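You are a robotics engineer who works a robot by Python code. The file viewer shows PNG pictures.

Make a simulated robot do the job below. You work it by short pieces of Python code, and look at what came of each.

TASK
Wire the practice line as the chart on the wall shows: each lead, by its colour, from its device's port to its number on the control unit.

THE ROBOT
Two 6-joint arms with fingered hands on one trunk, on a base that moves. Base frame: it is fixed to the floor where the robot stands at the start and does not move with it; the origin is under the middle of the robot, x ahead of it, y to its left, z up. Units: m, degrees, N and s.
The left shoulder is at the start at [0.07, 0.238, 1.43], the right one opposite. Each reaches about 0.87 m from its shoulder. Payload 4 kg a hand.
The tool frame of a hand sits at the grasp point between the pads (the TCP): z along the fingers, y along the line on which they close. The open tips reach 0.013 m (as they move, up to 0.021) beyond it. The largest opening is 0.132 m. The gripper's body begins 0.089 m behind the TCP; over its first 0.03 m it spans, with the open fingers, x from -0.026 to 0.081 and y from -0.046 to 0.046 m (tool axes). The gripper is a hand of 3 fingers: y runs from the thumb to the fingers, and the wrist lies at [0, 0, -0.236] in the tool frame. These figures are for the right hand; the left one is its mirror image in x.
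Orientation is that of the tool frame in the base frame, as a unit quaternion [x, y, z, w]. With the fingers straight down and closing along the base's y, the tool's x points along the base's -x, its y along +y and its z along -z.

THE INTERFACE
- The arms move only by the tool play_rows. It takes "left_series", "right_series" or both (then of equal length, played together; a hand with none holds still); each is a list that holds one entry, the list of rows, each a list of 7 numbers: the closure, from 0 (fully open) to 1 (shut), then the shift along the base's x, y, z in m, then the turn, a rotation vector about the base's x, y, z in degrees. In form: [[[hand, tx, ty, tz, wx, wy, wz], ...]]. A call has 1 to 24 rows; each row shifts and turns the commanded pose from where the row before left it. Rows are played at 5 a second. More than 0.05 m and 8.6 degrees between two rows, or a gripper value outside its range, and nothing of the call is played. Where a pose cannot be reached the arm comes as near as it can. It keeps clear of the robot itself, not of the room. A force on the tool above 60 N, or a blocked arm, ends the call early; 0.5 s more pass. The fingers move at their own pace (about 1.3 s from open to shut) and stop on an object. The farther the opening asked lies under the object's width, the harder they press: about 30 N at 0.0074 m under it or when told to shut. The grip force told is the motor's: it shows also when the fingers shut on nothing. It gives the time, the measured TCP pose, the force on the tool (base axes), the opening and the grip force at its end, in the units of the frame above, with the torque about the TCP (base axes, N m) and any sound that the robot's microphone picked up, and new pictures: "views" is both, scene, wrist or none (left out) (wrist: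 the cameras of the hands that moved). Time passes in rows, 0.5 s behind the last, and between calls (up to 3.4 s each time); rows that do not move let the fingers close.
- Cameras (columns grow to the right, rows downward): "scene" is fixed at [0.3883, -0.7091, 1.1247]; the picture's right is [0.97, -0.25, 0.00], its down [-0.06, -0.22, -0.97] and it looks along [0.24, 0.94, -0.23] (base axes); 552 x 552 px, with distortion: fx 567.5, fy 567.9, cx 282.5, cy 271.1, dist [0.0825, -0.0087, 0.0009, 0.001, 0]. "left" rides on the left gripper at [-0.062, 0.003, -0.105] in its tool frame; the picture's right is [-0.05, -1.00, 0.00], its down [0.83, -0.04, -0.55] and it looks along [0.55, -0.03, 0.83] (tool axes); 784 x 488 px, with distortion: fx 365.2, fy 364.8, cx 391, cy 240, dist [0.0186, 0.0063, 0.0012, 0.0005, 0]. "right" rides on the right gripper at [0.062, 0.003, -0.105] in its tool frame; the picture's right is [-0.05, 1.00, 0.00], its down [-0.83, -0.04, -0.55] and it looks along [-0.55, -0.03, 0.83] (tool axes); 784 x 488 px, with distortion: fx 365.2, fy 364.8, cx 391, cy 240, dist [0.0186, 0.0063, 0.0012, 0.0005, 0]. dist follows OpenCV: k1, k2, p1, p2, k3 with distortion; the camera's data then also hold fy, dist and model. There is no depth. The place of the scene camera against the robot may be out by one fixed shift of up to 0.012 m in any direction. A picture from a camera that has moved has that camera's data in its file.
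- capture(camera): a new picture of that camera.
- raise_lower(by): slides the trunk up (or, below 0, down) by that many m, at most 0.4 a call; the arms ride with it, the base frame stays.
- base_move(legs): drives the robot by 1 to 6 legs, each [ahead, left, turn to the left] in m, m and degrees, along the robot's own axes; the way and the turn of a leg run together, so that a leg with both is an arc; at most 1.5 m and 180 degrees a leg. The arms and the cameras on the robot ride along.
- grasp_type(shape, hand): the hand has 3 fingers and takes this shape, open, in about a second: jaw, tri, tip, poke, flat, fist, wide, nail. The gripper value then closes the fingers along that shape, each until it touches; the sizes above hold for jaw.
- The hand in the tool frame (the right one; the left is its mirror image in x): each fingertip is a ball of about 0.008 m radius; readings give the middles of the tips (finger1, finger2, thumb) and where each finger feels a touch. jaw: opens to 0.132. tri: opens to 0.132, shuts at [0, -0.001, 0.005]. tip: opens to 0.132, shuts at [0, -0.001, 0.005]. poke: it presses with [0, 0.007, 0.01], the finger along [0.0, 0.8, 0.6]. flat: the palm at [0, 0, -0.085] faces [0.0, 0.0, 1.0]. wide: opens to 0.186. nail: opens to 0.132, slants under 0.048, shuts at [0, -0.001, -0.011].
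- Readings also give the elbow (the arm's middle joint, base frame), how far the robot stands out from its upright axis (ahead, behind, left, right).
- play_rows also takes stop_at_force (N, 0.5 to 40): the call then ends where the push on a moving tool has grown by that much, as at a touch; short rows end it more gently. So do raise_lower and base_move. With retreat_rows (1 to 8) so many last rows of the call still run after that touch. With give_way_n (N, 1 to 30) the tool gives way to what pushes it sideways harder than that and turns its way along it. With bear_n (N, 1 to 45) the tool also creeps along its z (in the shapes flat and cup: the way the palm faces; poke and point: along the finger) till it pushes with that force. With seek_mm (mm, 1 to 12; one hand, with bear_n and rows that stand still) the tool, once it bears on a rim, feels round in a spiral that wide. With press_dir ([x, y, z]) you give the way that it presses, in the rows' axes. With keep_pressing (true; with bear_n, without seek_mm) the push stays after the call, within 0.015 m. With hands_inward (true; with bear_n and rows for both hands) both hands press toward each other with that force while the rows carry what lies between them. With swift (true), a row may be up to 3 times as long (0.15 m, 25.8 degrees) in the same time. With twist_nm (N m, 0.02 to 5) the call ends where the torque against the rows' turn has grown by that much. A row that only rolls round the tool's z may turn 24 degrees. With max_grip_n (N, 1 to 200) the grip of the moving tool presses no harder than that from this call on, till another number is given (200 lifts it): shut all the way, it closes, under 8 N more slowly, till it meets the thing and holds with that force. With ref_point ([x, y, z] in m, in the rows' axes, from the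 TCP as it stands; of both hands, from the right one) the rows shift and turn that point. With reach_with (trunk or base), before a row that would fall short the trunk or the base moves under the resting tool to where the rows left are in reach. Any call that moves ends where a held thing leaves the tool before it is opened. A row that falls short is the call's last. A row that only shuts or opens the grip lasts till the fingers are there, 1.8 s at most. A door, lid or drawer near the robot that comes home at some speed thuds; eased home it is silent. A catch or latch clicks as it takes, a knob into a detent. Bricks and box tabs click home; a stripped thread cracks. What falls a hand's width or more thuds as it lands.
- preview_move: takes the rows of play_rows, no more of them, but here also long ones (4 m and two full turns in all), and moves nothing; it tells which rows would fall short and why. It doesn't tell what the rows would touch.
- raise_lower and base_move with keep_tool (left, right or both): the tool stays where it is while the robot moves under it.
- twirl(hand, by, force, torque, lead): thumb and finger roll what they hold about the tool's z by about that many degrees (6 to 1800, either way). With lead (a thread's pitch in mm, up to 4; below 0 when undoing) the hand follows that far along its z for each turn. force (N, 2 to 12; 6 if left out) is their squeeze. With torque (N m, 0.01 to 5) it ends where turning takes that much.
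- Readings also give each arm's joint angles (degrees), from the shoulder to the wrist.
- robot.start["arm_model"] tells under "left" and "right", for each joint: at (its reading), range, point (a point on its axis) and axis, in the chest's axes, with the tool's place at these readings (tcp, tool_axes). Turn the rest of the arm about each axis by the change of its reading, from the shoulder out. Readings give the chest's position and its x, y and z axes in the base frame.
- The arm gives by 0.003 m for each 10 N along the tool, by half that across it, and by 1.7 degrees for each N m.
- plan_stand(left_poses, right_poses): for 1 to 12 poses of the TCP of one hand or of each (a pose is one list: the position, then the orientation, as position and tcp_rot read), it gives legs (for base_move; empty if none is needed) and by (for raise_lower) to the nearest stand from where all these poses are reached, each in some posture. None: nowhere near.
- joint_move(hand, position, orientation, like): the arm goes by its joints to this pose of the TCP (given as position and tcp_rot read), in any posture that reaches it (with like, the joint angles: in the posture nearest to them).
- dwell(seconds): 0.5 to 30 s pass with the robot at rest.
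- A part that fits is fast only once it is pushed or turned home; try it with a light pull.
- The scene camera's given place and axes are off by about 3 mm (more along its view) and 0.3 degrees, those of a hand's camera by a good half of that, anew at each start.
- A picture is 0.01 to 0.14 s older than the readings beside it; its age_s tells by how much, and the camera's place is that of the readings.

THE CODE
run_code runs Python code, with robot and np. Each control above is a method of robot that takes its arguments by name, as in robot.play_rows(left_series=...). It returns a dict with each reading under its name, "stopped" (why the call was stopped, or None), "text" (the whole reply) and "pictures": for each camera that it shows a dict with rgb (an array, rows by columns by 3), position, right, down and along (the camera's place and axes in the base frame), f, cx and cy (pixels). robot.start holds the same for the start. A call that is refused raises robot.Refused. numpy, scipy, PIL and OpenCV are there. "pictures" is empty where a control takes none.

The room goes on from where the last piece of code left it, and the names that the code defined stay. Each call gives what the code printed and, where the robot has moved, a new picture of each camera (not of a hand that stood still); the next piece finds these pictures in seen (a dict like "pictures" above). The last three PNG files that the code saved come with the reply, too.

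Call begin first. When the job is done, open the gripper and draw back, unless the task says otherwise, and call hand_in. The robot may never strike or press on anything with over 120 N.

Request:
begin()

```text
The code runs in /workdir/runs/start0.
time: 0.0
left_position: [0.3515, 0.3747, 1.0608]
left_tcp_rot: [0.0, 1.0, -0.001, 0.0]
left_ft_force: [-0.4, -0.1, 0.6]
left_torque: [0.01, 0.0, 0.0]
left_gripper_width: 0.132
left_gripper_force: 0.1
left_shape: jaw
left_fingertips: [[-0.0117, 0.0745, 0.005], [0.0122, 0.0744, 0.0052], [0.0002, -0.0753, 0.004]]
left_joint angles: [-11.7, 62.3, 0.0, 127.2, 60.7, -96.5, 122.6]
left_elbow: [0.0691, 0.5226, 1.2792]
right_position: [0.5452, -0.2355, 1.0299]
right_tcp_rot: [0.0, 1.0, -0.001, 0.001]
right_ft_force: [-0.2, -1.2, 0.1]
right_torque: [0.01, 0.03, -0.03]
right_gripper_width: 0.1322
right_gripper_force: 0.0
right_shape: jaw
right_fingertips: [[0.0119, 0.0737, 0.0058], [-0.0121, 0.0744, 0.0047], [0.0001, -0.0748, 0.0044]]
right_joint angles: [27.5, 0.0, 0.0, 88.0, 0.0, -115.3, -90.0]
right_elbow: [0.242, -0.2377, 1.1591]
trunk travel left (down, up): [-0.875, 0.065]
robot x, y, heading: [-0.0008, 0.0035, 0.2]
stands out: [0.584, 0.235, 0.603, 0.322]
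chest position: [0.0028, 0.0012, 1.4293]
chest axes: [[1.0, 0.0, -0.0021], [0.0, 1.0, -0.0009], [0.0021, 0.0009, 1.0]]
at 0 s; pictures: scene, right, left
```

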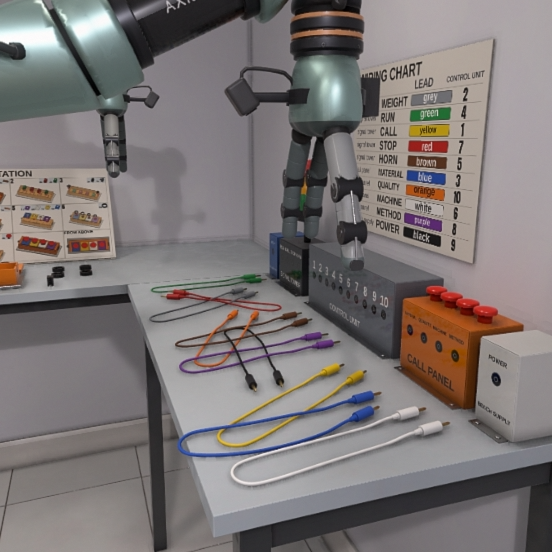

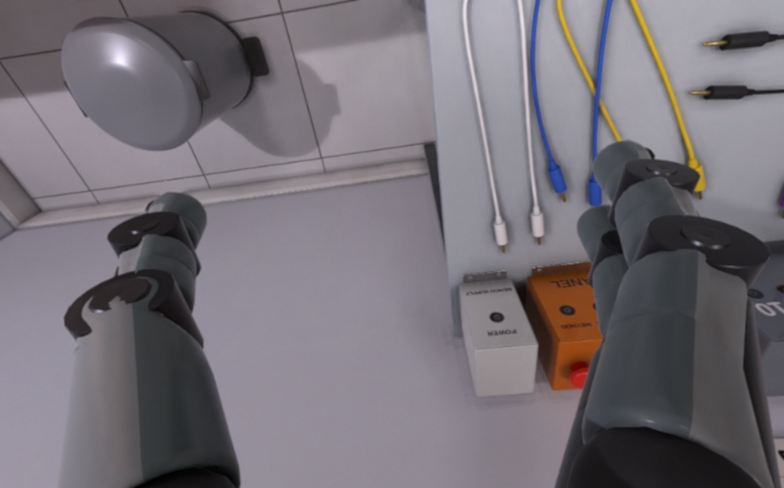

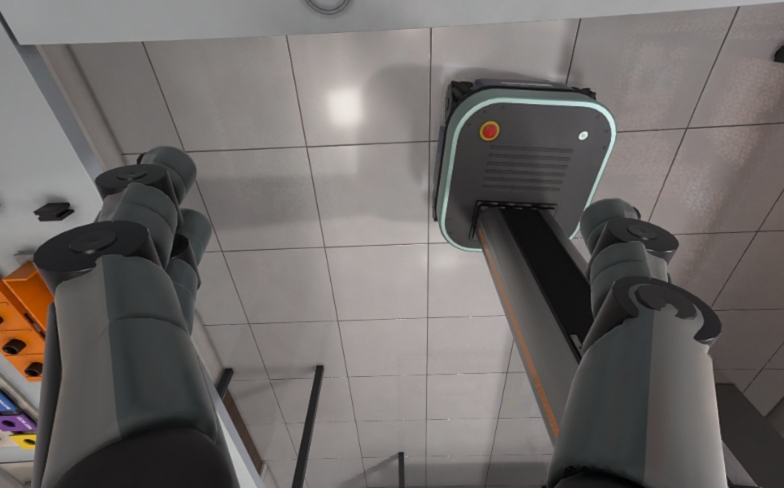

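```python
import cv2, json
from PIL import Image
st=robot.start
print(st.keys())
for k,p in st['pictures'].items():
    print(k,{a:(np.round(b,4).tolist() if a!='rgb' and not isinstance(b,str) else (b if a!='rgb' else b.shape)) for a,b in p.items()})
print(st['arm_model'])
im=st['pictures']['scene']['rgb']
Image.fromarray(im).resize((1656,1656),Image.LANCZOS).save('s.png')
import time
```

```text
dict_keys(['stopped', 'text', 'time', 'left_position', 'left_tcp_rot', 'left_ft_force', 'left_torque', 'left_gripper_width', 'left_gripper_force', 'left_shape', 'left_fingertips', 'left_joint angles', 'left_elbow', 'right_position', 'right_tcp_rot', 'right_ft_force', 'right_torque', 'right_gripper_width', 'right_gripper_force', 'right_shape', 'right_fingertips', 'right_joint angles', 'right_elbow', 'trunk travel left (down, up)', 'robot x, y, heading', 'stands out', 'chest position', 'chest axes', 'pictures', 'arm_model'])
scene {'position': [0.3883, -0.7091, 1.1247], 'right': [0.9695, -0.2451, 0.0], 'down': [-0.0565, -0.2235, -0.9731], 'along': [0.2385, 0.9434, -0.2305], 'f': 567.5, 'cx': 282.5, 'cy': 271.1, 'fy': 567.9, 'dist': [0.0825, -0.0087, 0.0009, 0.001, 0.0], 'model': 'radial', 'age_s': 0.043, 'rgb': (552, 552, 3)}
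right {'position': [0.4837, -0.2329, 1.1341], 'right': [0.0518, 0.9986, 0.0015], 'down': [0.8295, -0.0438, 0.5568], 'along': [0.5561, -0.0277, -0.8306], 'f': 365.2, 'cx': 391.0, 'cy': 240.0, 'fy': 364.8, 'dist': [0.0186, 0.0063, 0.0012, 0.0005, 0.0], 'model': 'radial', 'age_s': 0.041, 'rgb': (488, 784, 3)}
left {'position': [0.4133, 0.3775, 1.1646], 'right': [0.0514, -0.9987, 0.0014], 'down': [-0.829, -0.0418, 0.5576], 'along': [-0.5568, -0.0298, -0.8301], 'f': 365.2, 'cx': 391.0, 'cy': 240.0, 'fy': 364.8, 'dist': [0.0186, 0.0063, 0.0012, 0.0005, 0.0], 'model': 'radial', 'age_s': 0.029, 'rgb': (488, 784, 3)}
{'left': {'at': [-11.67, 62.28, 0.0, 127.22, 60.74, -96.54, 122.59], 'range': [[-66.0, 170.0], [-23.0, 147.0], [0.0, 0.0], [2.0, 144.0], [-164.0, 164.0], [-115.0, 115.0], [-172.0, 172.0]], 'point': [[0.0669, 0.1666, 0.0007], [0.0669, 0.2364, 0.0008], [0.058, 0.3216, -0.043], [0.0664, 0.5203, -0.151], [0.1664, 0.4873, -0.1538], [0.3458, 0.3725, -0.129], [0.346, 0.3725, -0.184]], 'axis': [[0.0, -1.0, -0.0009], [0.9798, 0.0002, -0.2002], [0.0, 0.0, 0.0], [-0.1772, -0.4643, -0.8677], [-0.8365, 0.5356, -0.1158], [-0.539, -0.8423, -0.0025], [-0.003, -0.0011, 1.0]], 'slides': [False, False, False, False, False, False, False], 'tcp': [0.3465, 0.3727, -0.3653], 'tool_axes': [[-1.0, 0.0004, -0.003], [0.0004, 1.0, 0.0011], [0.003, 0.0011, -1.0]]}, 'right': {'at': [27.48, 0.01, 0.0, 88.05, 0.01, -115.33, -89.99], 'range': [[-66.0, 170.0], [-23.0, 147.0], [0.0, 0.0], [2.0, 144.0], [-164.0, 164.0], [-115.0, 115.0], [-172.0, 172.0]], 'point': [[0.0669, -0.1691, 0.0004], [0.0669, -0.2389, 0.0004], [0.1115, -0.2389, -0.0848], [0.242, -0.2387, -0.2698], [0.3459, -0.2387, -0.2531], [0.5393, -0.2388, -0.1602], [0.5396, -0.2388, -0.2152]], 'axis': [[0.0, -1.0, -0.0009], [-0.8862, 0.0004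, -0.4634], [0.0, 0.0, 0.0], [-0.0001, -1.0, -0.0008], [0.9015, -0.0004, 0.4329], [0.0, -1.0, -0.0009], [0.0056, 0.0009, -1.0]], 'slides': [False, False, False, False, False, False, False], 'tcp': [0.5406, -0.2386, -0.3966], 'tool_axes': [[-1.0, 0.0002, -0.0056], [0.0002, 1.0, 0.0009], [0.0056, 0.0009, -1.0]]}}
at 0 s; pictures: s.png
```

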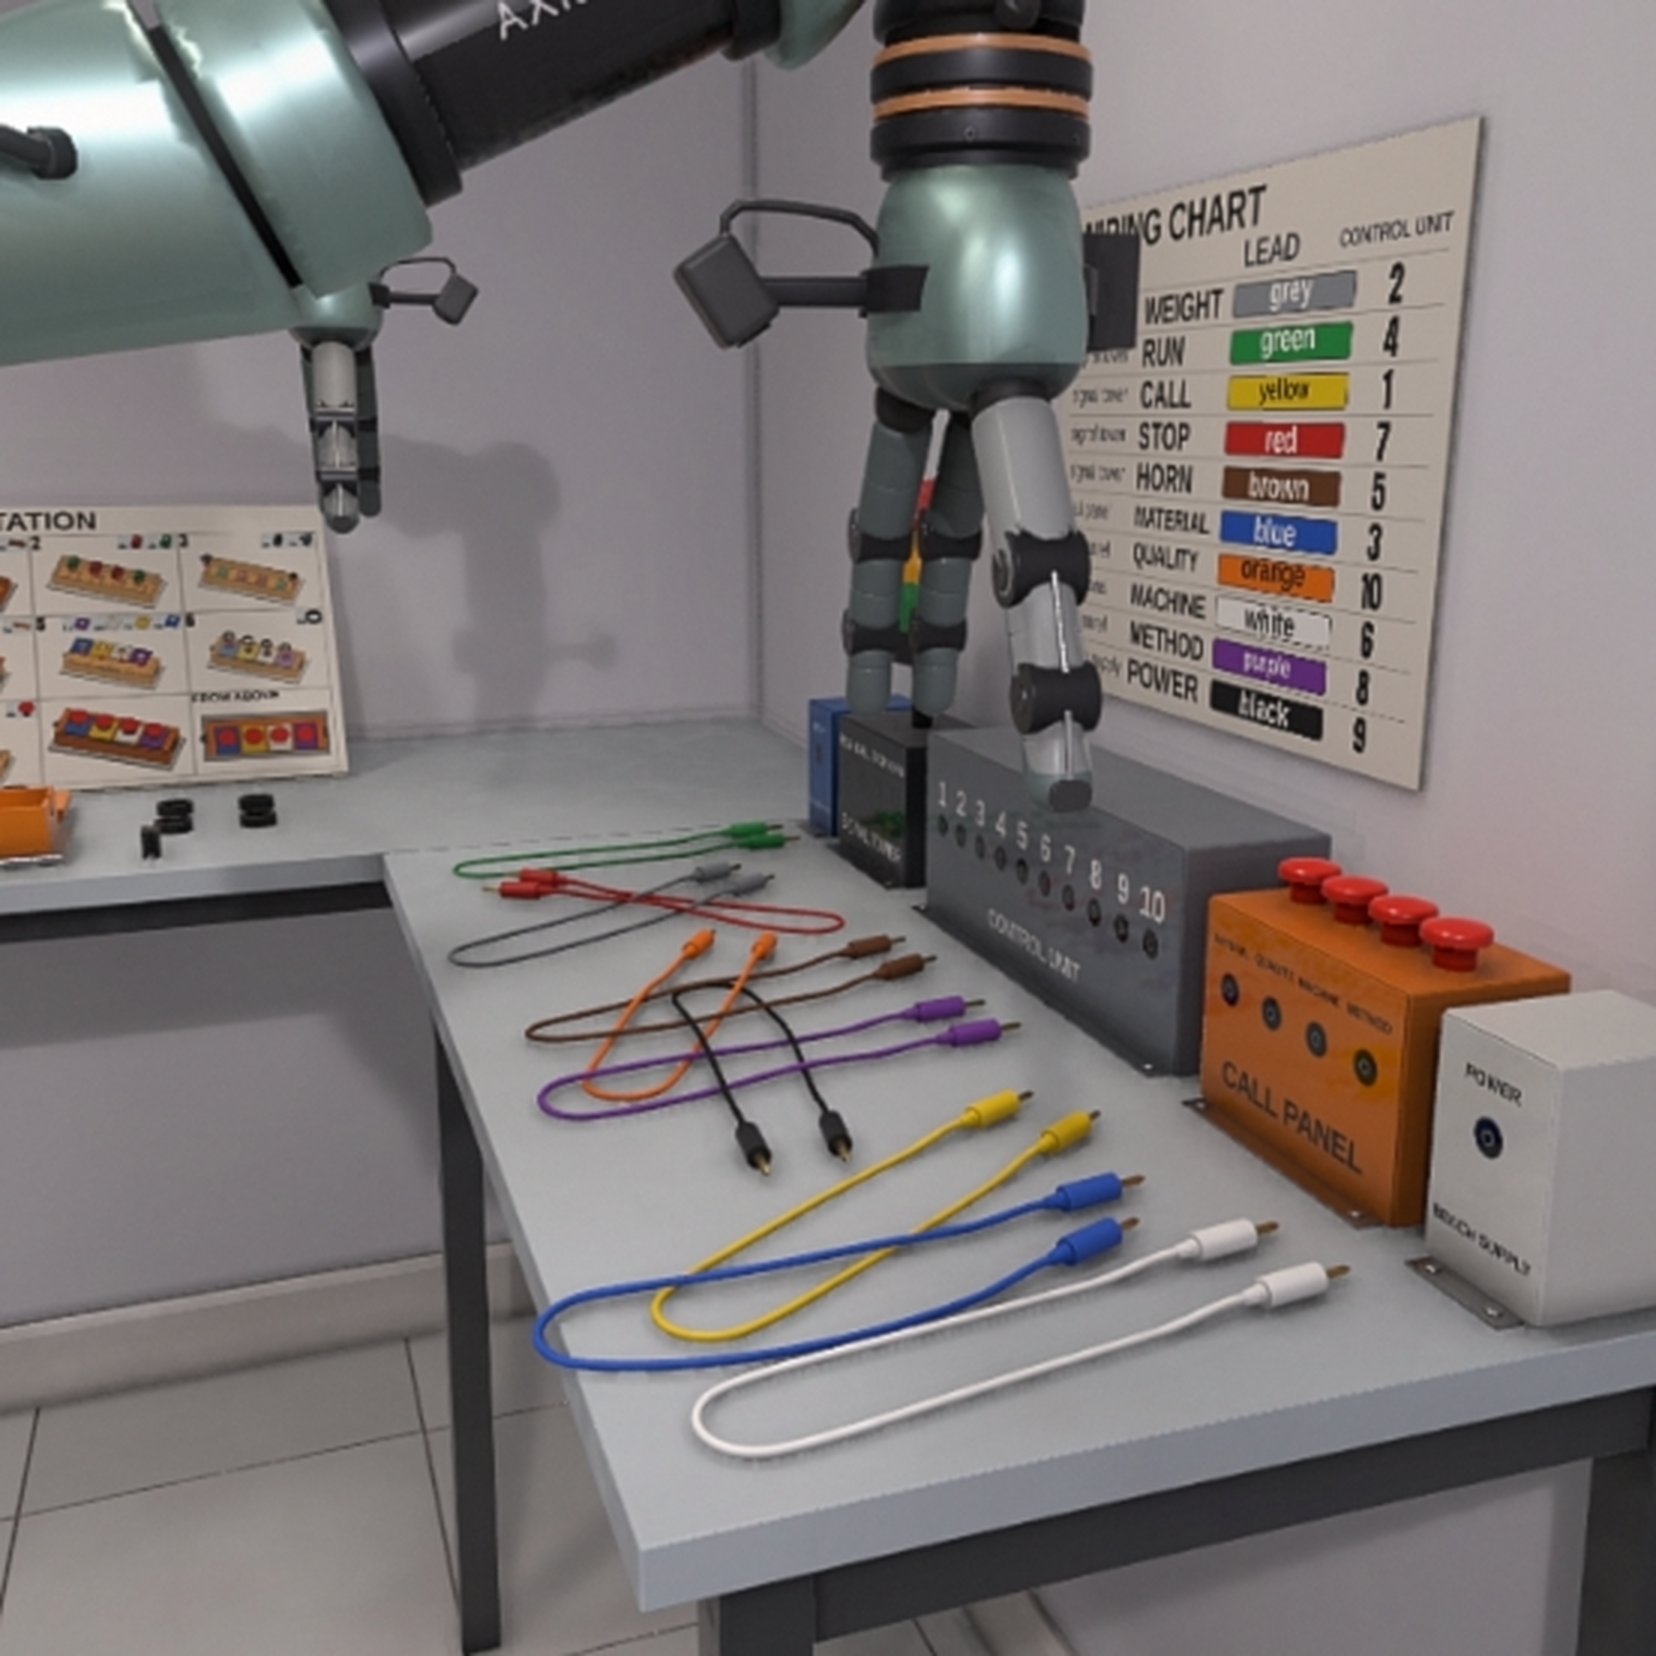

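```python
from scipy.spatial.transform import Rotation as Rot
np.set_printoptions(precision=4,suppress=True,linewidth=160)
S={'last':st,'grip':{'left':0.0,'right':0.0}}
def upd(r):
    S['last']=r; return r
def pose(h,r=None):
    r=r or S['last']
    return np.array(r[h+'_position'],float), Rot.from_quat(r[h+'_tcp_rot'])
def brief(h,r=None):
    r=r or S['last']
    p,R=pose(h,r)
    print(h,'t',r['time'],'p',p,'rpy',np.round(R.as_euler('xyz',degrees=True),1),'F',r[h+'_ft_force'],'w',r[h+'_gripper_width'],'gf',r[h+'_gripper_force'],'J',r[h+'_joint angles'],'stop',r['stopped'])
def Kd(p):
    return np.array([[p['f'],0,p['cx']],[0,p.get('fy',p['f']),p['cy']],[0,0,1.]]),np.array(p.get('dist',[0]*5),float)
def Rc(p):
    M=np.array([p['right'],p['down'],p['along']],float).T
    U,_,Vt=np.linalg.svd(M); return U@Vt
def ray(p,uv):
    K,d=Kd(p)
    n=cv2.undistortPoints(np.array(uv,float).reshape(-1,1,2),K,d).reshape(-1,2)
    v=np.c_[n,np.ones(len(n))]@Rc(p).T
    v/=np.linalg.norm(v,axis=1)[:,None]
    return np.array(p['position'],float),(v[0] if np.ndim(uv)==1 else v)
def proj(p,X):
    K,d=Kd(p)
    Xc=(np.array(X,float).reshape(-1,3)-np.array(p['position']))@Rc(p)
    uv,_=cv2.projectPoints(Xc,np.zeros(3),np.zeros(3),K,d)
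    uv=uv.reshape(-1,2)
    return uv[0] if np.ndim(X)==1 else uv
def onplane(p,uv,val,ax=2):
    o,v=ray(p,uv)
    t=(val-o[ax])/v[...,ax]
    return o+v*np.asarray(t)[...,None] if np.ndim(uv)>1 else o+v*t
def tri(obs):
    A=np.zeros((3,3));b=np.zeros(3);L=[]
    for p,uv in obs:
        o,v=ray(p,uv);M=np.eye(3)-np.outer(v,v);A+=M;b+=M@o;L.append((o,M))
    X=np.linalg.solve(A,b)
    return X,[round(float(np.linalg.norm(M@(X-o))),4) for o,M in L]
def mkrows(p0,R0,p1,R1,g,step=0.03,ang=7,nmin=1):
    d=np.array(p1)-p0; w=(R1*R0.inv()).as_rotvec(degrees=True)
    n=max(nmin,int(np.ceil(np.linalg.norm(d)/step)),int(np.ceil(np.linalg.norm(w)/ang)))
    return [[float(g),*map(float,d/n),*map(float,w/n)] for i in range(n)]
def play(h,rows,**kw):
    r=None
    for i in range(0,len(rows),24):
        r=upd(robot.play_rows(**{h+'_series':[rows[i:i+24]]},**kw))
        S['grip'][h]=rows[min(i+23,len(rows)-1)][0]
        if r['stopped']: print('STOPPED',r['stopped']);break
    return r
def goto(h,p1=None,R1=None,g=None,step=0.03,ang=7,**kw):
    p0,R0=pose(h)
    if p1 is None:p1=p0
    if R1 is None:R1=R0
    if g is None:g=S['grip'][h]
    return play(h,mkrows(p0,R0,np.array(p1,float),R1,g,step,ang),**kw)
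def preview(h,p1,R1):
    p0,R0=pose(h)
    r=robot.preview_move(**{h+'_series':[mkrows(p0,R0,np.array(p1,float),R1,S['grip'][h],0.1,20)]})
    return r['text']
def cap(c):
    r=robot.capture(camera=c); return r['pictures'][c]
def save(p,name,box=None,k=2,rot=False):
    im=p['rgb'] if isinstance(p,dict) else p
    if box: im=im[box[1]:box[3],box[0]:box[2]]
    if rot: im=im[::-1,::-1]
    Image.fromarray(np.ascontiguousarray(im)).resize((int(im.shape[1]*k),int(im.shape[0]*k)),Image.BICUBIC).save(name)
RD=Rot.from_quat([0,1,0,0])
P={'s0':st['pictures']['scene'],'r0':st['pictures']['right']}
print(tri([(P['s0'],(1348/3,1270/3)),(P['r0'],(503,252))]))
print(tri([(P['s0'],(1278/3,1225/3)),(P['r0'],(540,245))]))
print(tri([(P['s0'],(1489/3,1138/3)),(P['r0'],(497,317))]))
print(tri([(P['s0'],(767/3,1172/3)),(P['r0'],(703,44))]))
print(preview('right',[0.52,-0.05,1.08],RD))
```

```text
(array([ 0.7604, -0.1063,  0.7623]), [0.002, 0.002])
(array([ 0.7516, -0.0622,  0.7625]), [0.0017, 0.0017])
(array([ 0.8108, -0.1234,  0.8247]), [0.0026, 0.0026])
(array([0.5371, 0.0378, 0.7673]), [0.0001, 0.0001])
right hand would fall short: row 1, 2 (row 1: joint 5 at its end (1 is at the shoulder); short by 0.086 m and 0.0 degrees; no clear posture reaches the last pose from here; it does with the base -0.071 m ahead and 0.071 to the left; with reach_with the robot looks for a place from which the rows are in reach)
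right fingertips at the last pose, as now bent (base frame): [[0.507, 0.022, 1.076], [0.531, 0.022, 1.076], [0.519, -0.127, 1.077]]
at 0 s; pictures: scene
```

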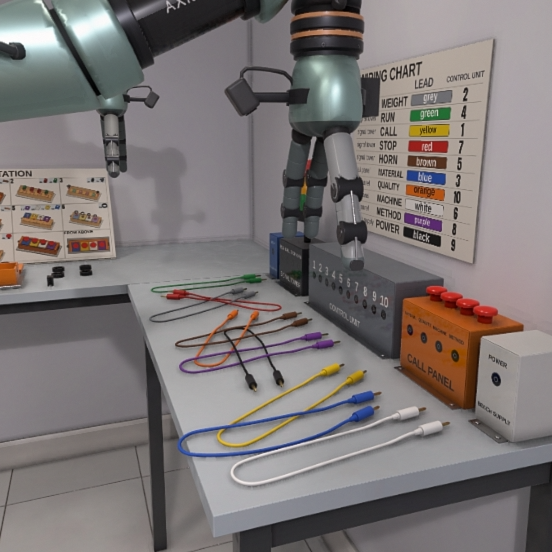

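```python
from scipy.optimize import least_squares
AM=st['arm_model']
IDX=[0,1,3,4,5,6]
def fk(h,q7,full=False):
    m=AM[h]; Rr=np.eye(3); t=np.zeros(3); pts=[]
    for i in range(7):
        pt=np.array(m['point'][i]); pts.append(Rr@pt+t)
        if i==2: continue
        a=np.array(m['axis'][i]); a=a/np.linalg.norm(a)
        Ri=Rot.from_rotvec(a*np.radians(q7[i]-m['at'][i])).as_matrix()
        t=t+Rr@(pt-Ri@pt); Rr=Rr@Ri
    T=np.array(m['tool_axes']).T
    p=Rr@np.array(m['tcp'])+t
    return (p,Rr@T,pts) if full else (p,Rr@T)
def ik(h,p,R,chest,head=0,q0=None):
    m=AM[h]; C=Rot.from_euler('z',head,degrees=True).as_matrix()
    pl=C.T@(np.array(p)-np.array(chest)); Rl=C.T@R.as_matrix()
    lo=np.array([m['range'][i][0] for i in IDX]);hi=np.array([m['range'][i][1] for i in IDX])
    def f(x):
        q=np.zeros(7);q[IDX]=x;pp,RR=fk(h,q)
        return np.r_[(pp-pl)*5,Rot.from_matrix(RR@Rl.T).as_rotvec()]
    q0=np.array(q0 if q0 is not None else S['last'][h+'_joint angles'])
    s=least_squares(f,np.clip(q0[IDX],lo+.5,hi-.5),bounds=(lo,hi),x_scale=50)
    q=np.zeros(7);q[IDX]=s.x
    return np.round(q,0),round(float(np.linalg.norm(s.fun)),3)
def RT(tilt=0,yaw=0,h='right',roll=0):
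    # fingers down, camera toward robot; tilt>0 fingers point forward (+x); yaw about z
    B=RD if h=='right' else Rot.from_quat([1,0,0,0])
    return Rot.from_euler('z',yaw,degrees=True)*Rot.from_euler('x',roll,degrees=True)*Rot.from_euler('y',-tilt,degrees=True)*B
print(RT(30).as_matrix())
for cz in (1.43,1.3):
  for cx in (0,0.12):
    for tilt in (0,20,35):
        print(cz,cx,tilt,[ik('right',[x,-0.238,z],RT(tilt),[cx,0,cz]) for x,z in ((0.72,0.765),(0.78,0.825))])
```

```text
[[-0.866  0.     0.5  ]
 [ 0.     1.     0.   ]
 [-0.5    0.    -0.866]]
1.43 0 0 [(array([ 47.,  -0.,   0.,  11.,  -0., -41., -90.]), 0.547), (array([ 53.,  -0.,   0.,  11.,  -0., -43., -90.]), 0.612)]
1.43 0 20 [(array([ 44.,  -0.,   0.,  11.,  -0., -27., -90.]), 0.377), (array([ 50.,  -0.,   0.,  11.,  -0., -30., -90.]), 0.429)]
1.43 0 35 [(array([ 41.,  -0.,   0.,  11.,  -0., -14., -90.]), 0.3), (array([ 47.,  -0.,   0.,  11.,  -0., -18., -90.]), 0.335)]
1.43 0.12 0 [(array([ 44.,  -0.,   0.,  11.,  -0., -49., -90.]), 0.172), (array([ 51.,  -0.,   0.,  11.,  -0., -54., -90.]), 0.217)]
1.43 0.12 20 [(array([ 33.,  -0.,   0.,  26.,  -0., -39., -90.]), 0.0), (array([ 48.,  -0.,   0.,  11.,  -0., -38., -90.]), 0.004)]
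1.43 0.12 35 [(array([ 20.,  -0.,   0.,  41.,  -0., -26., -90.]), 0.0), (array([ 27.,  -0.,   0.,  42.,  -0., -34., -90.]), 0.0)]
1.3 0 0 [(array([ 58.,  -0.,   0.,  11.,  -0., -58., -90.]), 0.28), (array([ 64.,  -0.,   0.,  11.,  -0., -59., -90.]), 0.392)]
1.3 0 20 [(array([ 55.,  -0.,   0.,  11.,  -0., -44., -90.]), 0.054), (array([ 61.,  -0.,   0.,  11.,  -0., -46., -90.]), 0.163)]
1.3 0 35 [(array([ 37.,  -0.,   0.,  39.,  -0., -41., -90.]), 0.0), (array([ 58.,  -0.,   0.,  11.,  -0., -34., -90.]), 0.016)]
1.3 0.12 0 [(array([ 38.,  -0.,   0.,  45.,  -0., -83., -90.]), 0.0), (array([ 63.,  -0.,   0.,  11.,  -0., -73., -90.]), 0.002)]
1.3 0.12 20 [(array([ 20.,  -0.,   0.,  72.,  -0., -72., -90.]), 0.0), (array([ 32.,  -0.,   0.,  64.,  -0., -76., -90.]), 0.0)]
1.3 0.12 35 [(array([  9.,  -0.,   0.,  80.,  -0., -55., -90.]), 0.0), (array([ 20.,  -0.,   0.,  76.,  -0., -62., -90.]), 0.0)]
at 0 s; pictures: none, as the robot has not moved
```

```python
s0=P['s0']
for n,uv in dict(tfr=(638,1550),tinner=(385,855),ltab=(0,895),wallcorner=(755,722),board=(347,775),tright=(1656,1335),green=(780,828),scale=(810,835),tower=(905,886),cuL=(927,908),cuR=(1180,1075),call=(1392,1225),orange=(50,865)).items():
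    print(n,onplane(s0,np.array(uv)/3,0.756))
l0=st['pictures']['left']
for z in (0.15,0.25):
  for uv in [(447,95),(615,105),(440,245),(520,88)]:
    print(z,uv,onplane(l0,uv,z))
print(onplane(l0,(20,44),0.756),onplane(l0,(780,3),0.756),onplane(l0,(60,150),0.756))
```

```text
tfr [ 0.4437 -0.2067  0.756 ]
tinner [0.3522 0.7478 0.756 ]
ltab [0.0702 0.6967 0.756 ]
wallcorner [0.7787 1.2932 0.756 ]
board [0.3114 1.0929 0.756 ]
tright [ 0.8628 -0.1687  0.756 ]
green [0.6963 0.7588 0.756 ]
scale [0.7168 0.7267 0.756 ]
tower [0.7527 0.5455 0.756 ]
cuL [0.7519 0.4823 0.756 ]
cuR [0.7949 0.129  0.756 ]
call [ 0.8116 -0.0609  0.756 ]
orange [0.0895 0.7831 0.756 ]
0.15 (447, 95) [0.2008 0.2174 0.15  ]
0.15 (615, 105) [ 0.1958 -0.2313  0.15  ]
0.15 (440, 245) [-0.2792  0.1748  0.15  ]
0.15 (520, 88) [0.2269 0.0302 0.15  ]
0.25 (447, 95) [0.2217 0.2332 0.25  ]
0.25 (615, 105) [ 0.2172 -0.1713  0.25  ]
0.25 (440, 245) [-0.211   0.1948  0.25  ]
0.25 (520, 88) [0.2453 0.0644 0.25  ]
[0.3499 0.733  0.756 ] [0.4186 0.0215 0.756 ] [0.2439 0.7448 0.756 ]
at 0 s; pictures: none, as the robot has not moved
```

```python
r=upd(robot.base_move(legs=[[0.0,0.22,5.5]]))
print(r['text'])
for q0 in ([20,0,0,80,0,-80,90],[20,0,0,80,0,-80,-90]):
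    print(ik('left',[0.5,0.5,1.05],RT(20,5.5,'left'),r['chest position'],5.5,q0))
```

```text
time: 2.2
left_position: [0.3015, 0.6295, 1.0614]
left_tcp_rot: [-0.048, 0.999, -0.001, -0.001]
left_ft_force: [0.0, 0.2, -0.4]
left_torque: [-0.02, -0.03, -0.02]
left_gripper_width: 0.132
left_gripper_force: 0.0
left_shape: jaw
left_fingertips: [[-0.0117, 0.0745, 0.005], [0.0122, 0.0744, 0.0052], [0.0002, -0.0753, 0.004]]
left_joint angles: [-11.7, 62.4, 0.0, 127.2, 60.9, -96.5, 122.6]
left_elbow: [0.0055, 0.744, 1.2778]
right_position: [0.5539, 0.0409, 1.0322]
right_tcp_rot: [-0.048, 0.999, -0.002, 0.0]
right_ft_force: [-0.5, 0.4, 0.0]
right_torque: [0.01, -0.06, 0.0]
right_gripper_width: 0.1322
right_gripper_force: 0.1
right_shape: jaw
right_fingertips: [[0.0119, 0.0737, 0.0058], [-0.0121, 0.0744, 0.0047], [0.0001, -0.0748, 0.0044]]
right_joint angles: [27.5, -0.1, 0.0, 88.0, -0.1, -115.4, -90.0]
right_elbow: [0.2572, 0.006, 1.1608]
trunk travel left (down, up): [-0.875, 0.065]
robot x, y, heading: [-0.0121, 0.2179, 5.5]
stands out: [0.584, 0.239, 0.605, 0.32]
chest position: [-0.0081, 0.2241, 1.4289]
chest axes: [[0.9952, 0.0981, -0.0022], [-0.0981, 0.9952, -0.0028], [0.0019, 0.003, 1.0]]
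(array([  13.,   -3.,    0.,  110.,   -3., -103.,  -91.]), 0.0)
(array([  13.,   -3.,    0.,  110.,   -3., -103.,  -91.]), 0.0)
at 2 s; pictures: scene, right, left
```

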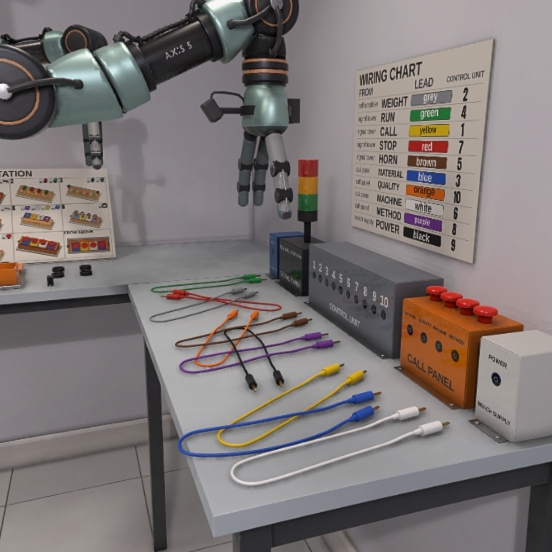

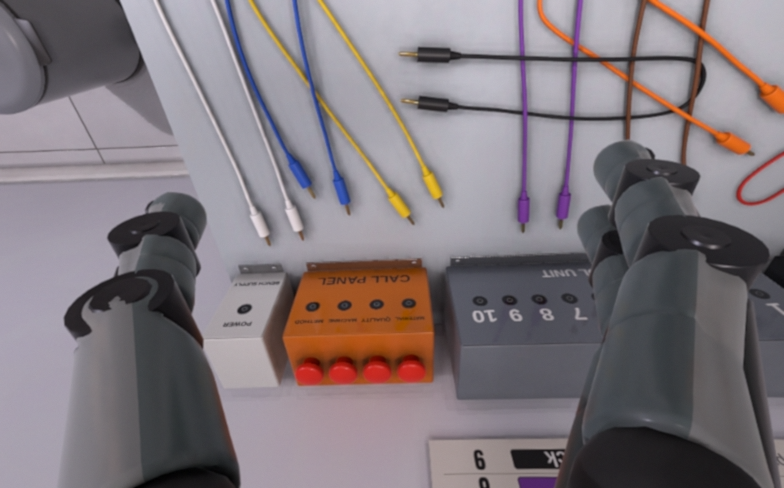

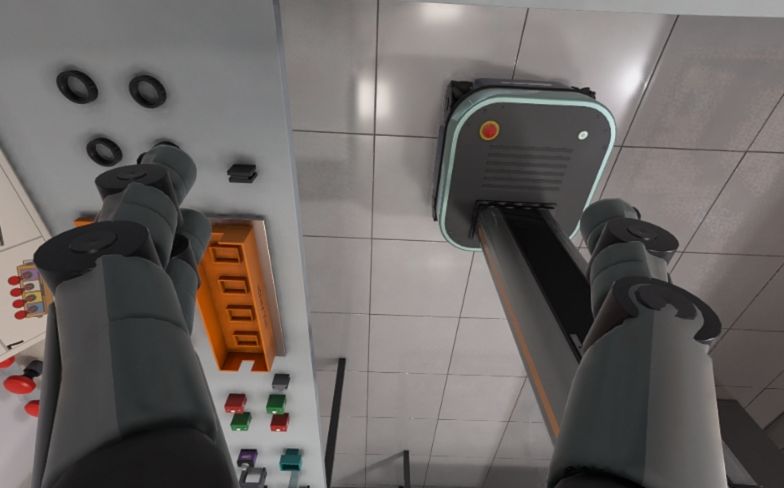

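```python
P['r1']=seen['right'];P['s1']=seen['scene']
r=upd(robot.joint_move(hand='left',position=[0.47,0.52,1.06],orientation=RT(20,5.5,'left').as_quat().tolist(),like=[13,-3,0,110,-3,-103,-91]))
brief('left')
save(P['s1'],'chart.png',box=(345,30,505,270),k=6)
```

```text
left t 8.3 p [0.4699 0.5205 1.0596] rpy [179.7 -19.9   5.9] F [0.2, -1.1, 0.1] w 0.132 gf 0.1 J [9.6, 4.2, 0.0, 117.2, 4.5, -106.5, -87.8] stop None
at 8 s; pictures: scene, right, left, chart.png
```

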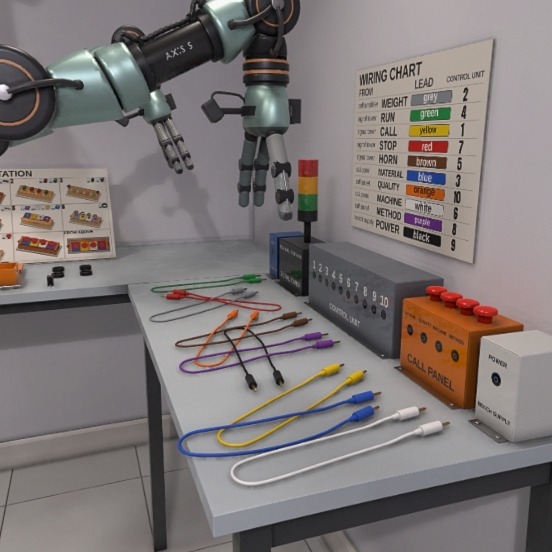

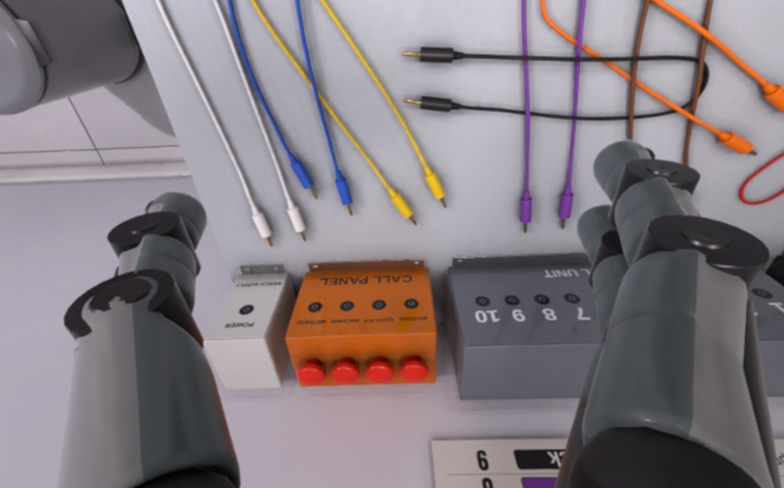

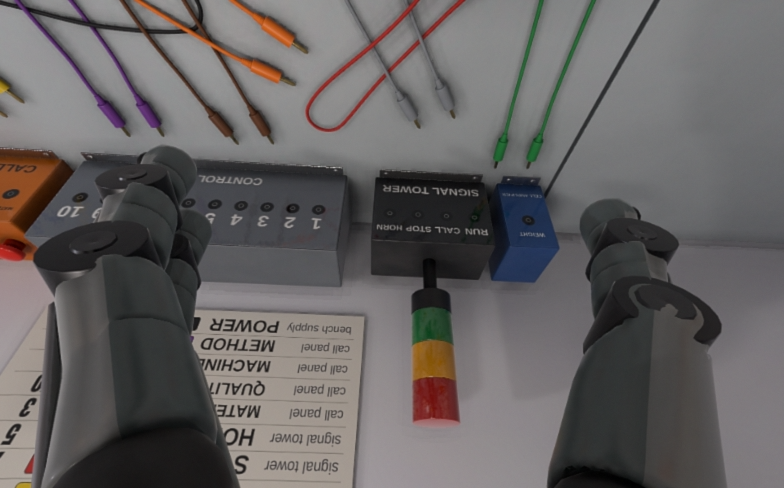

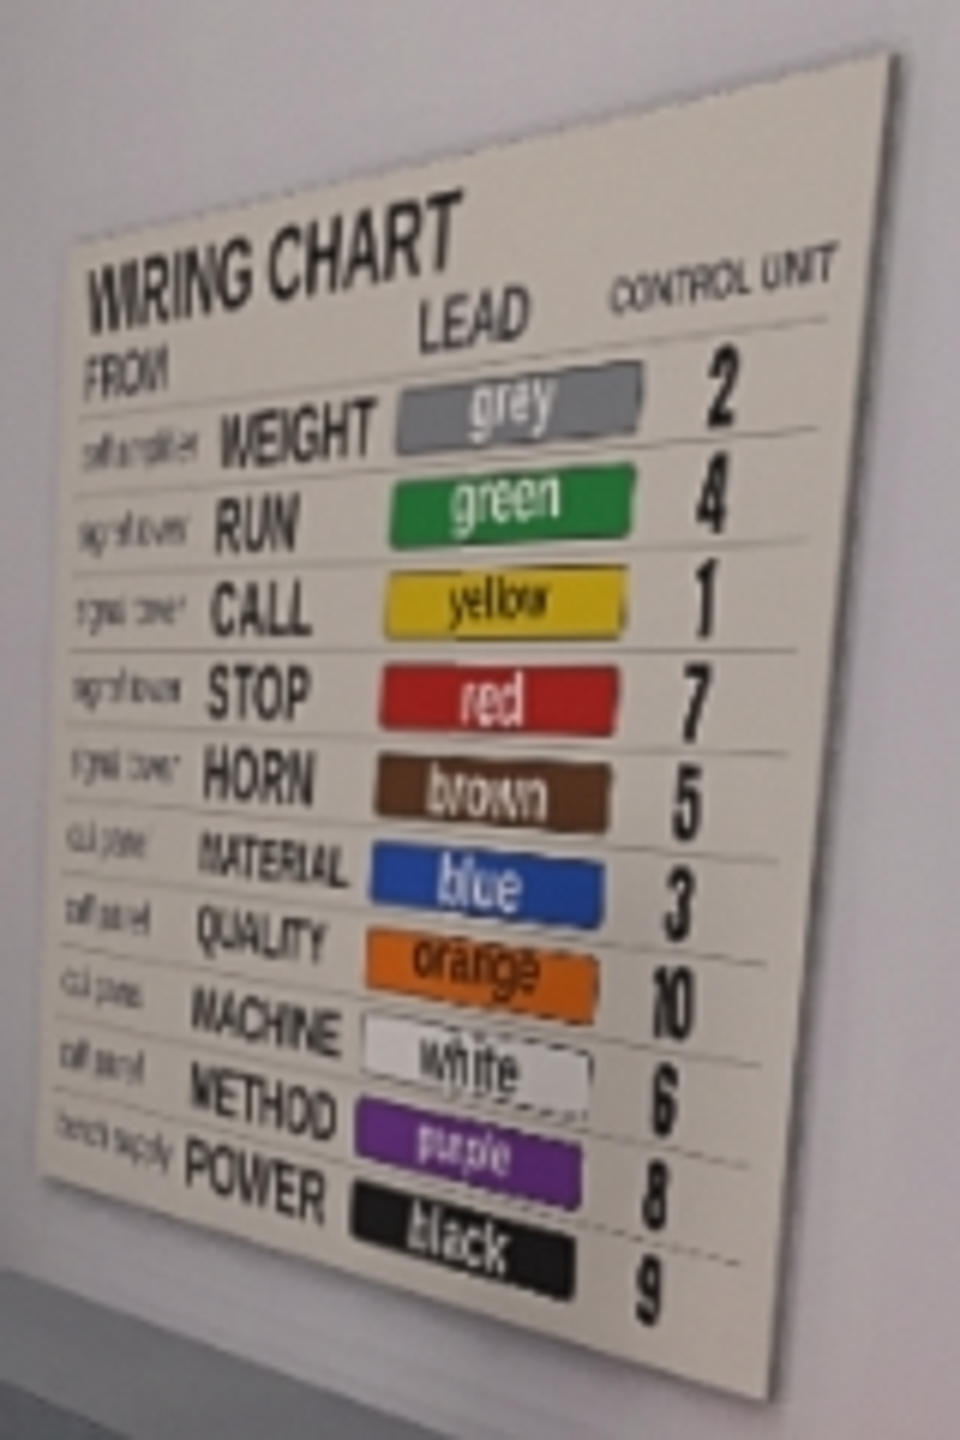

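```python
P['l2']=seen['left'];P['r2']=seen['right']
print(P['r1']['position'],P['r2']['position'])
A=5.5
def T2W(u,v,z):
    c,s=np.cos(np.radians(A)),np.sin(np.radians(A)); return np.array([c*u-s*v,s*u+c*v,z])
def W2T(p):
    p=np.asarray(p);c,s=np.cos(np.radians(A)),np.sin(np.radians(A)); return np.stack([c*p[...,0]+s*p[...,1],-s*p[...,0]+c*p[...,1],p[...,2]],-1)
print(W2T(pose('right')[0]),W2T(pose('left')[0]))
p=T2W(0.6,0.10,1.10)
print(preview('right',p,RT(45,A)))
goto('right',p,RT(45,A)); brief('right')
P['r3']=cap('right'); save(P['r3'],'a.png',rot=True)
```

```text
[0.4934 0.0378 1.1346] [0.494  0.0339 1.1346]
[ 0.5563 -0.0146  1.0313] [0.5176 0.4731 1.0596]
right hand would fall short: row 2, 3 (row 2: the arm would meet the robot's body; short by 0.036 m and 12.0 degrees; no clear posture reaches the last pose from here; it does with the base 0.0 m ahead and 0.1 to the left; it does with the tool turned by [13.0, 23.0, 15.0] degrees about the base axes; with reach_with the robot looks for a place from which the rows are in reach)
right fingertips at the last pose, as now bent (base frame): [[0.574, 0.229, 1.088], [0.591, 0.231, 1.105], [0.597, 0.081, 1.097]]
right t 10.3 p [0.5664 0.0863 1.0586] rpy [ 180.    18.7 -174.4] F [-0.4, 0.8, 0.4] w 0.1322 gf 0.1 J [19.0, -10.1, 0.0, 103.6, -10.5, -103.5, -92.4] stop None
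at 10 s; pictures: scene, right, a.png
```

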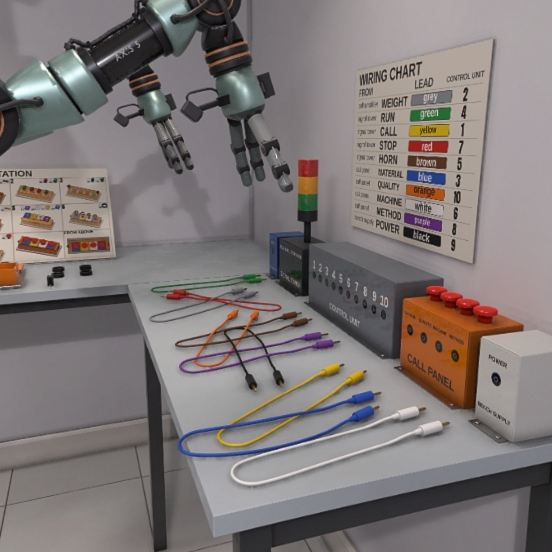

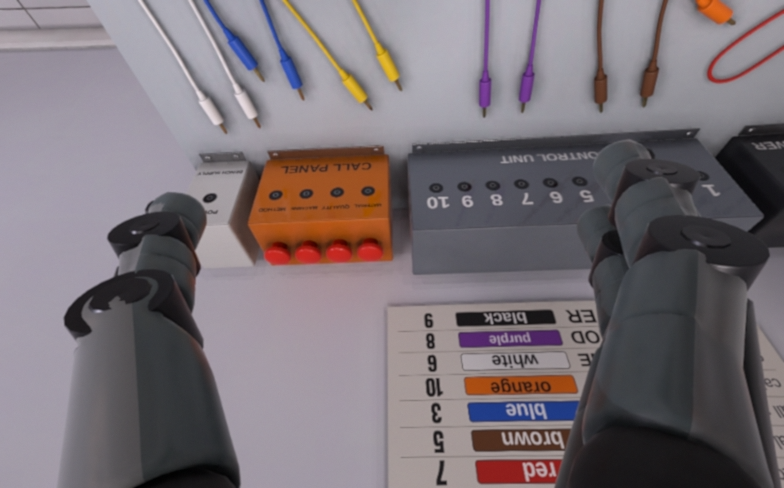

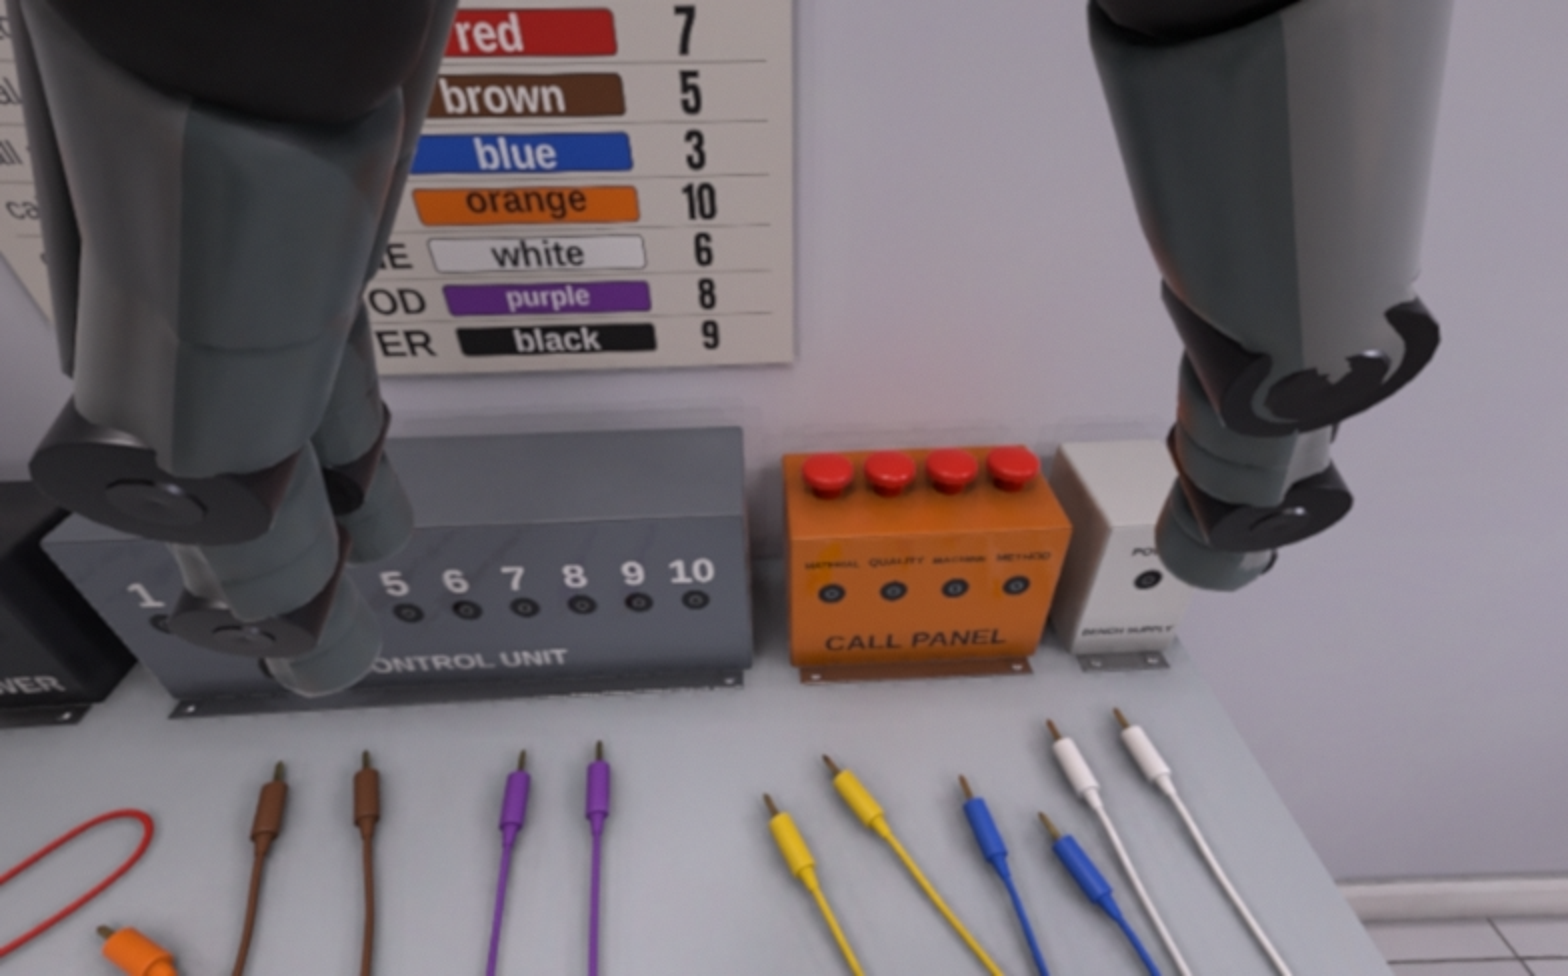

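```python
goto('right',T2W(0.58,-0.08,1.0),RT(20,A)); brief('right')
ims=[];ims2=[]
for sh in ('jaw','tri','tip','nail'):
    r=upd(robot.grasp_type(shape=sh,hand='right')); S['grip']['right']=0
    print(sh,r['right_gripper_width'],r['right_fingertips'])
    for g in (0.7,0.8,0.9):
        r=play('right',[[g,0,0,0,0,0,0]]*2)
        print('  ',g,r['right_gripper_width'],r['right_fingertips'])
    ims.append(cap('right')['rgb']); ims2.append(cap('scene')['rgb'][0:330,180:430])
save(np.vstack([np.hstack(ims[:2]),np.hstack(ims[2:])]),'a.png',k=1)
save(np.hstack(ims2),'b.png',k=1.8)
```

```text
right t 12.4 p [ 0.5846 -0.0235  0.9994] rpy [-179.7   19.8 -174.4] F [0.8, 0.5, -0.6] w 0.1322 gf 0.1 J [15.6, 11.3, 0.0, 96.2, 11.0, -91.8, -88.8] stop None
jaw 0.1322 [[0.0119, 0.0737, 0.0058], [-0.0121, 0.0744, 0.0047], [0.0001, -0.0748, 0.0044]]
   0.7 0.04 [[0.0121, 0.0268, 0.0047], [-0.0119, 0.0264, 0.0054], [-0.0002, -0.0295, 0.0035]]
   0.8 0.0274 [[0.0133, 0.0206, 0.005], [-0.0122, 0.0207, 0.0051], [-0.0003, -0.0206, 0.0041]]
   0.9 0.0116 [[0.0118, 0.0094, 0.0034], [-0.0117, 0.0099, 0.0035], [0.0002, -0.0102, 0.0014]]
tri 0.1316 [[0.0124, 0.072, 0.0065], [-0.0119, 0.0708, 0.006], [-0.0009, -0.073, 0.0051]]
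   0.7 0.0401 [[0.0118, 0.0272, 0.0052], [-0.0119, 0.0271, 0.0052], [-0.0004, -0.0275, 0.0041]]
   0.8 0.0255 [[0.0126, 0.021, 0.0046], [-0.0118, 0.021, 0.0051], [-0.0001, -0.0222, 0.0039]]
   0.9 0.0119 [[0.012, 0.0141, 0.0052], [-0.0123, 0.0134, 0.0049], [-0.0001, -0.0157, 0.0041]]
tip 0.1315 [[0.0124, 0.0716, 0.0057], [-0.0127, 0.0715, 0.0065], [0.0002, -0.0727, 0.0053]]
   0.7 0.0393 [[0.012, 0.0266, 0.005], [-0.0125, 0.0271, 0.0059], [0.0005, -0.0291, 0.0044]]
   0.8 0.0255 [[0.0113, 0.0198, 0.0048], [-0.0115, 0.0201, 0.0051], [0.0002, -0.0216, 0.0044]]
   0.9 0.0122 [[0.0123, 0.0116, 0.0048], [-0.0123, 0.0128, 0.0052], [-0.0002, -0.0145, 0.0021]]
nail 0.1231 [[0.0121, 0.0717, 0.0056], [-0.0121, 0.0725, 0.0063], [0.0001, -0.0716, 0.0051]]
   0.7 0.0389 [[0.011, 0.0279, -0.01], [-0.0115, 0.0285, -0.0104], [0.0007, -0.0283, -0.012]]
   0.8 0.0259 [[0.012, 0.021, -0.0112], [-0.012, 0.0209, -0.0108], [-0.0003, -0.0217, -0.0127]]
   0.9 0.0118 [[0.0118, 0.0117, -0.0121], [-0.0111, 0.0118, -0.012], [-0.0003, -0.0141, -0.0123]]
at 36 s; pictures: scene, right, a.png, b.png
```

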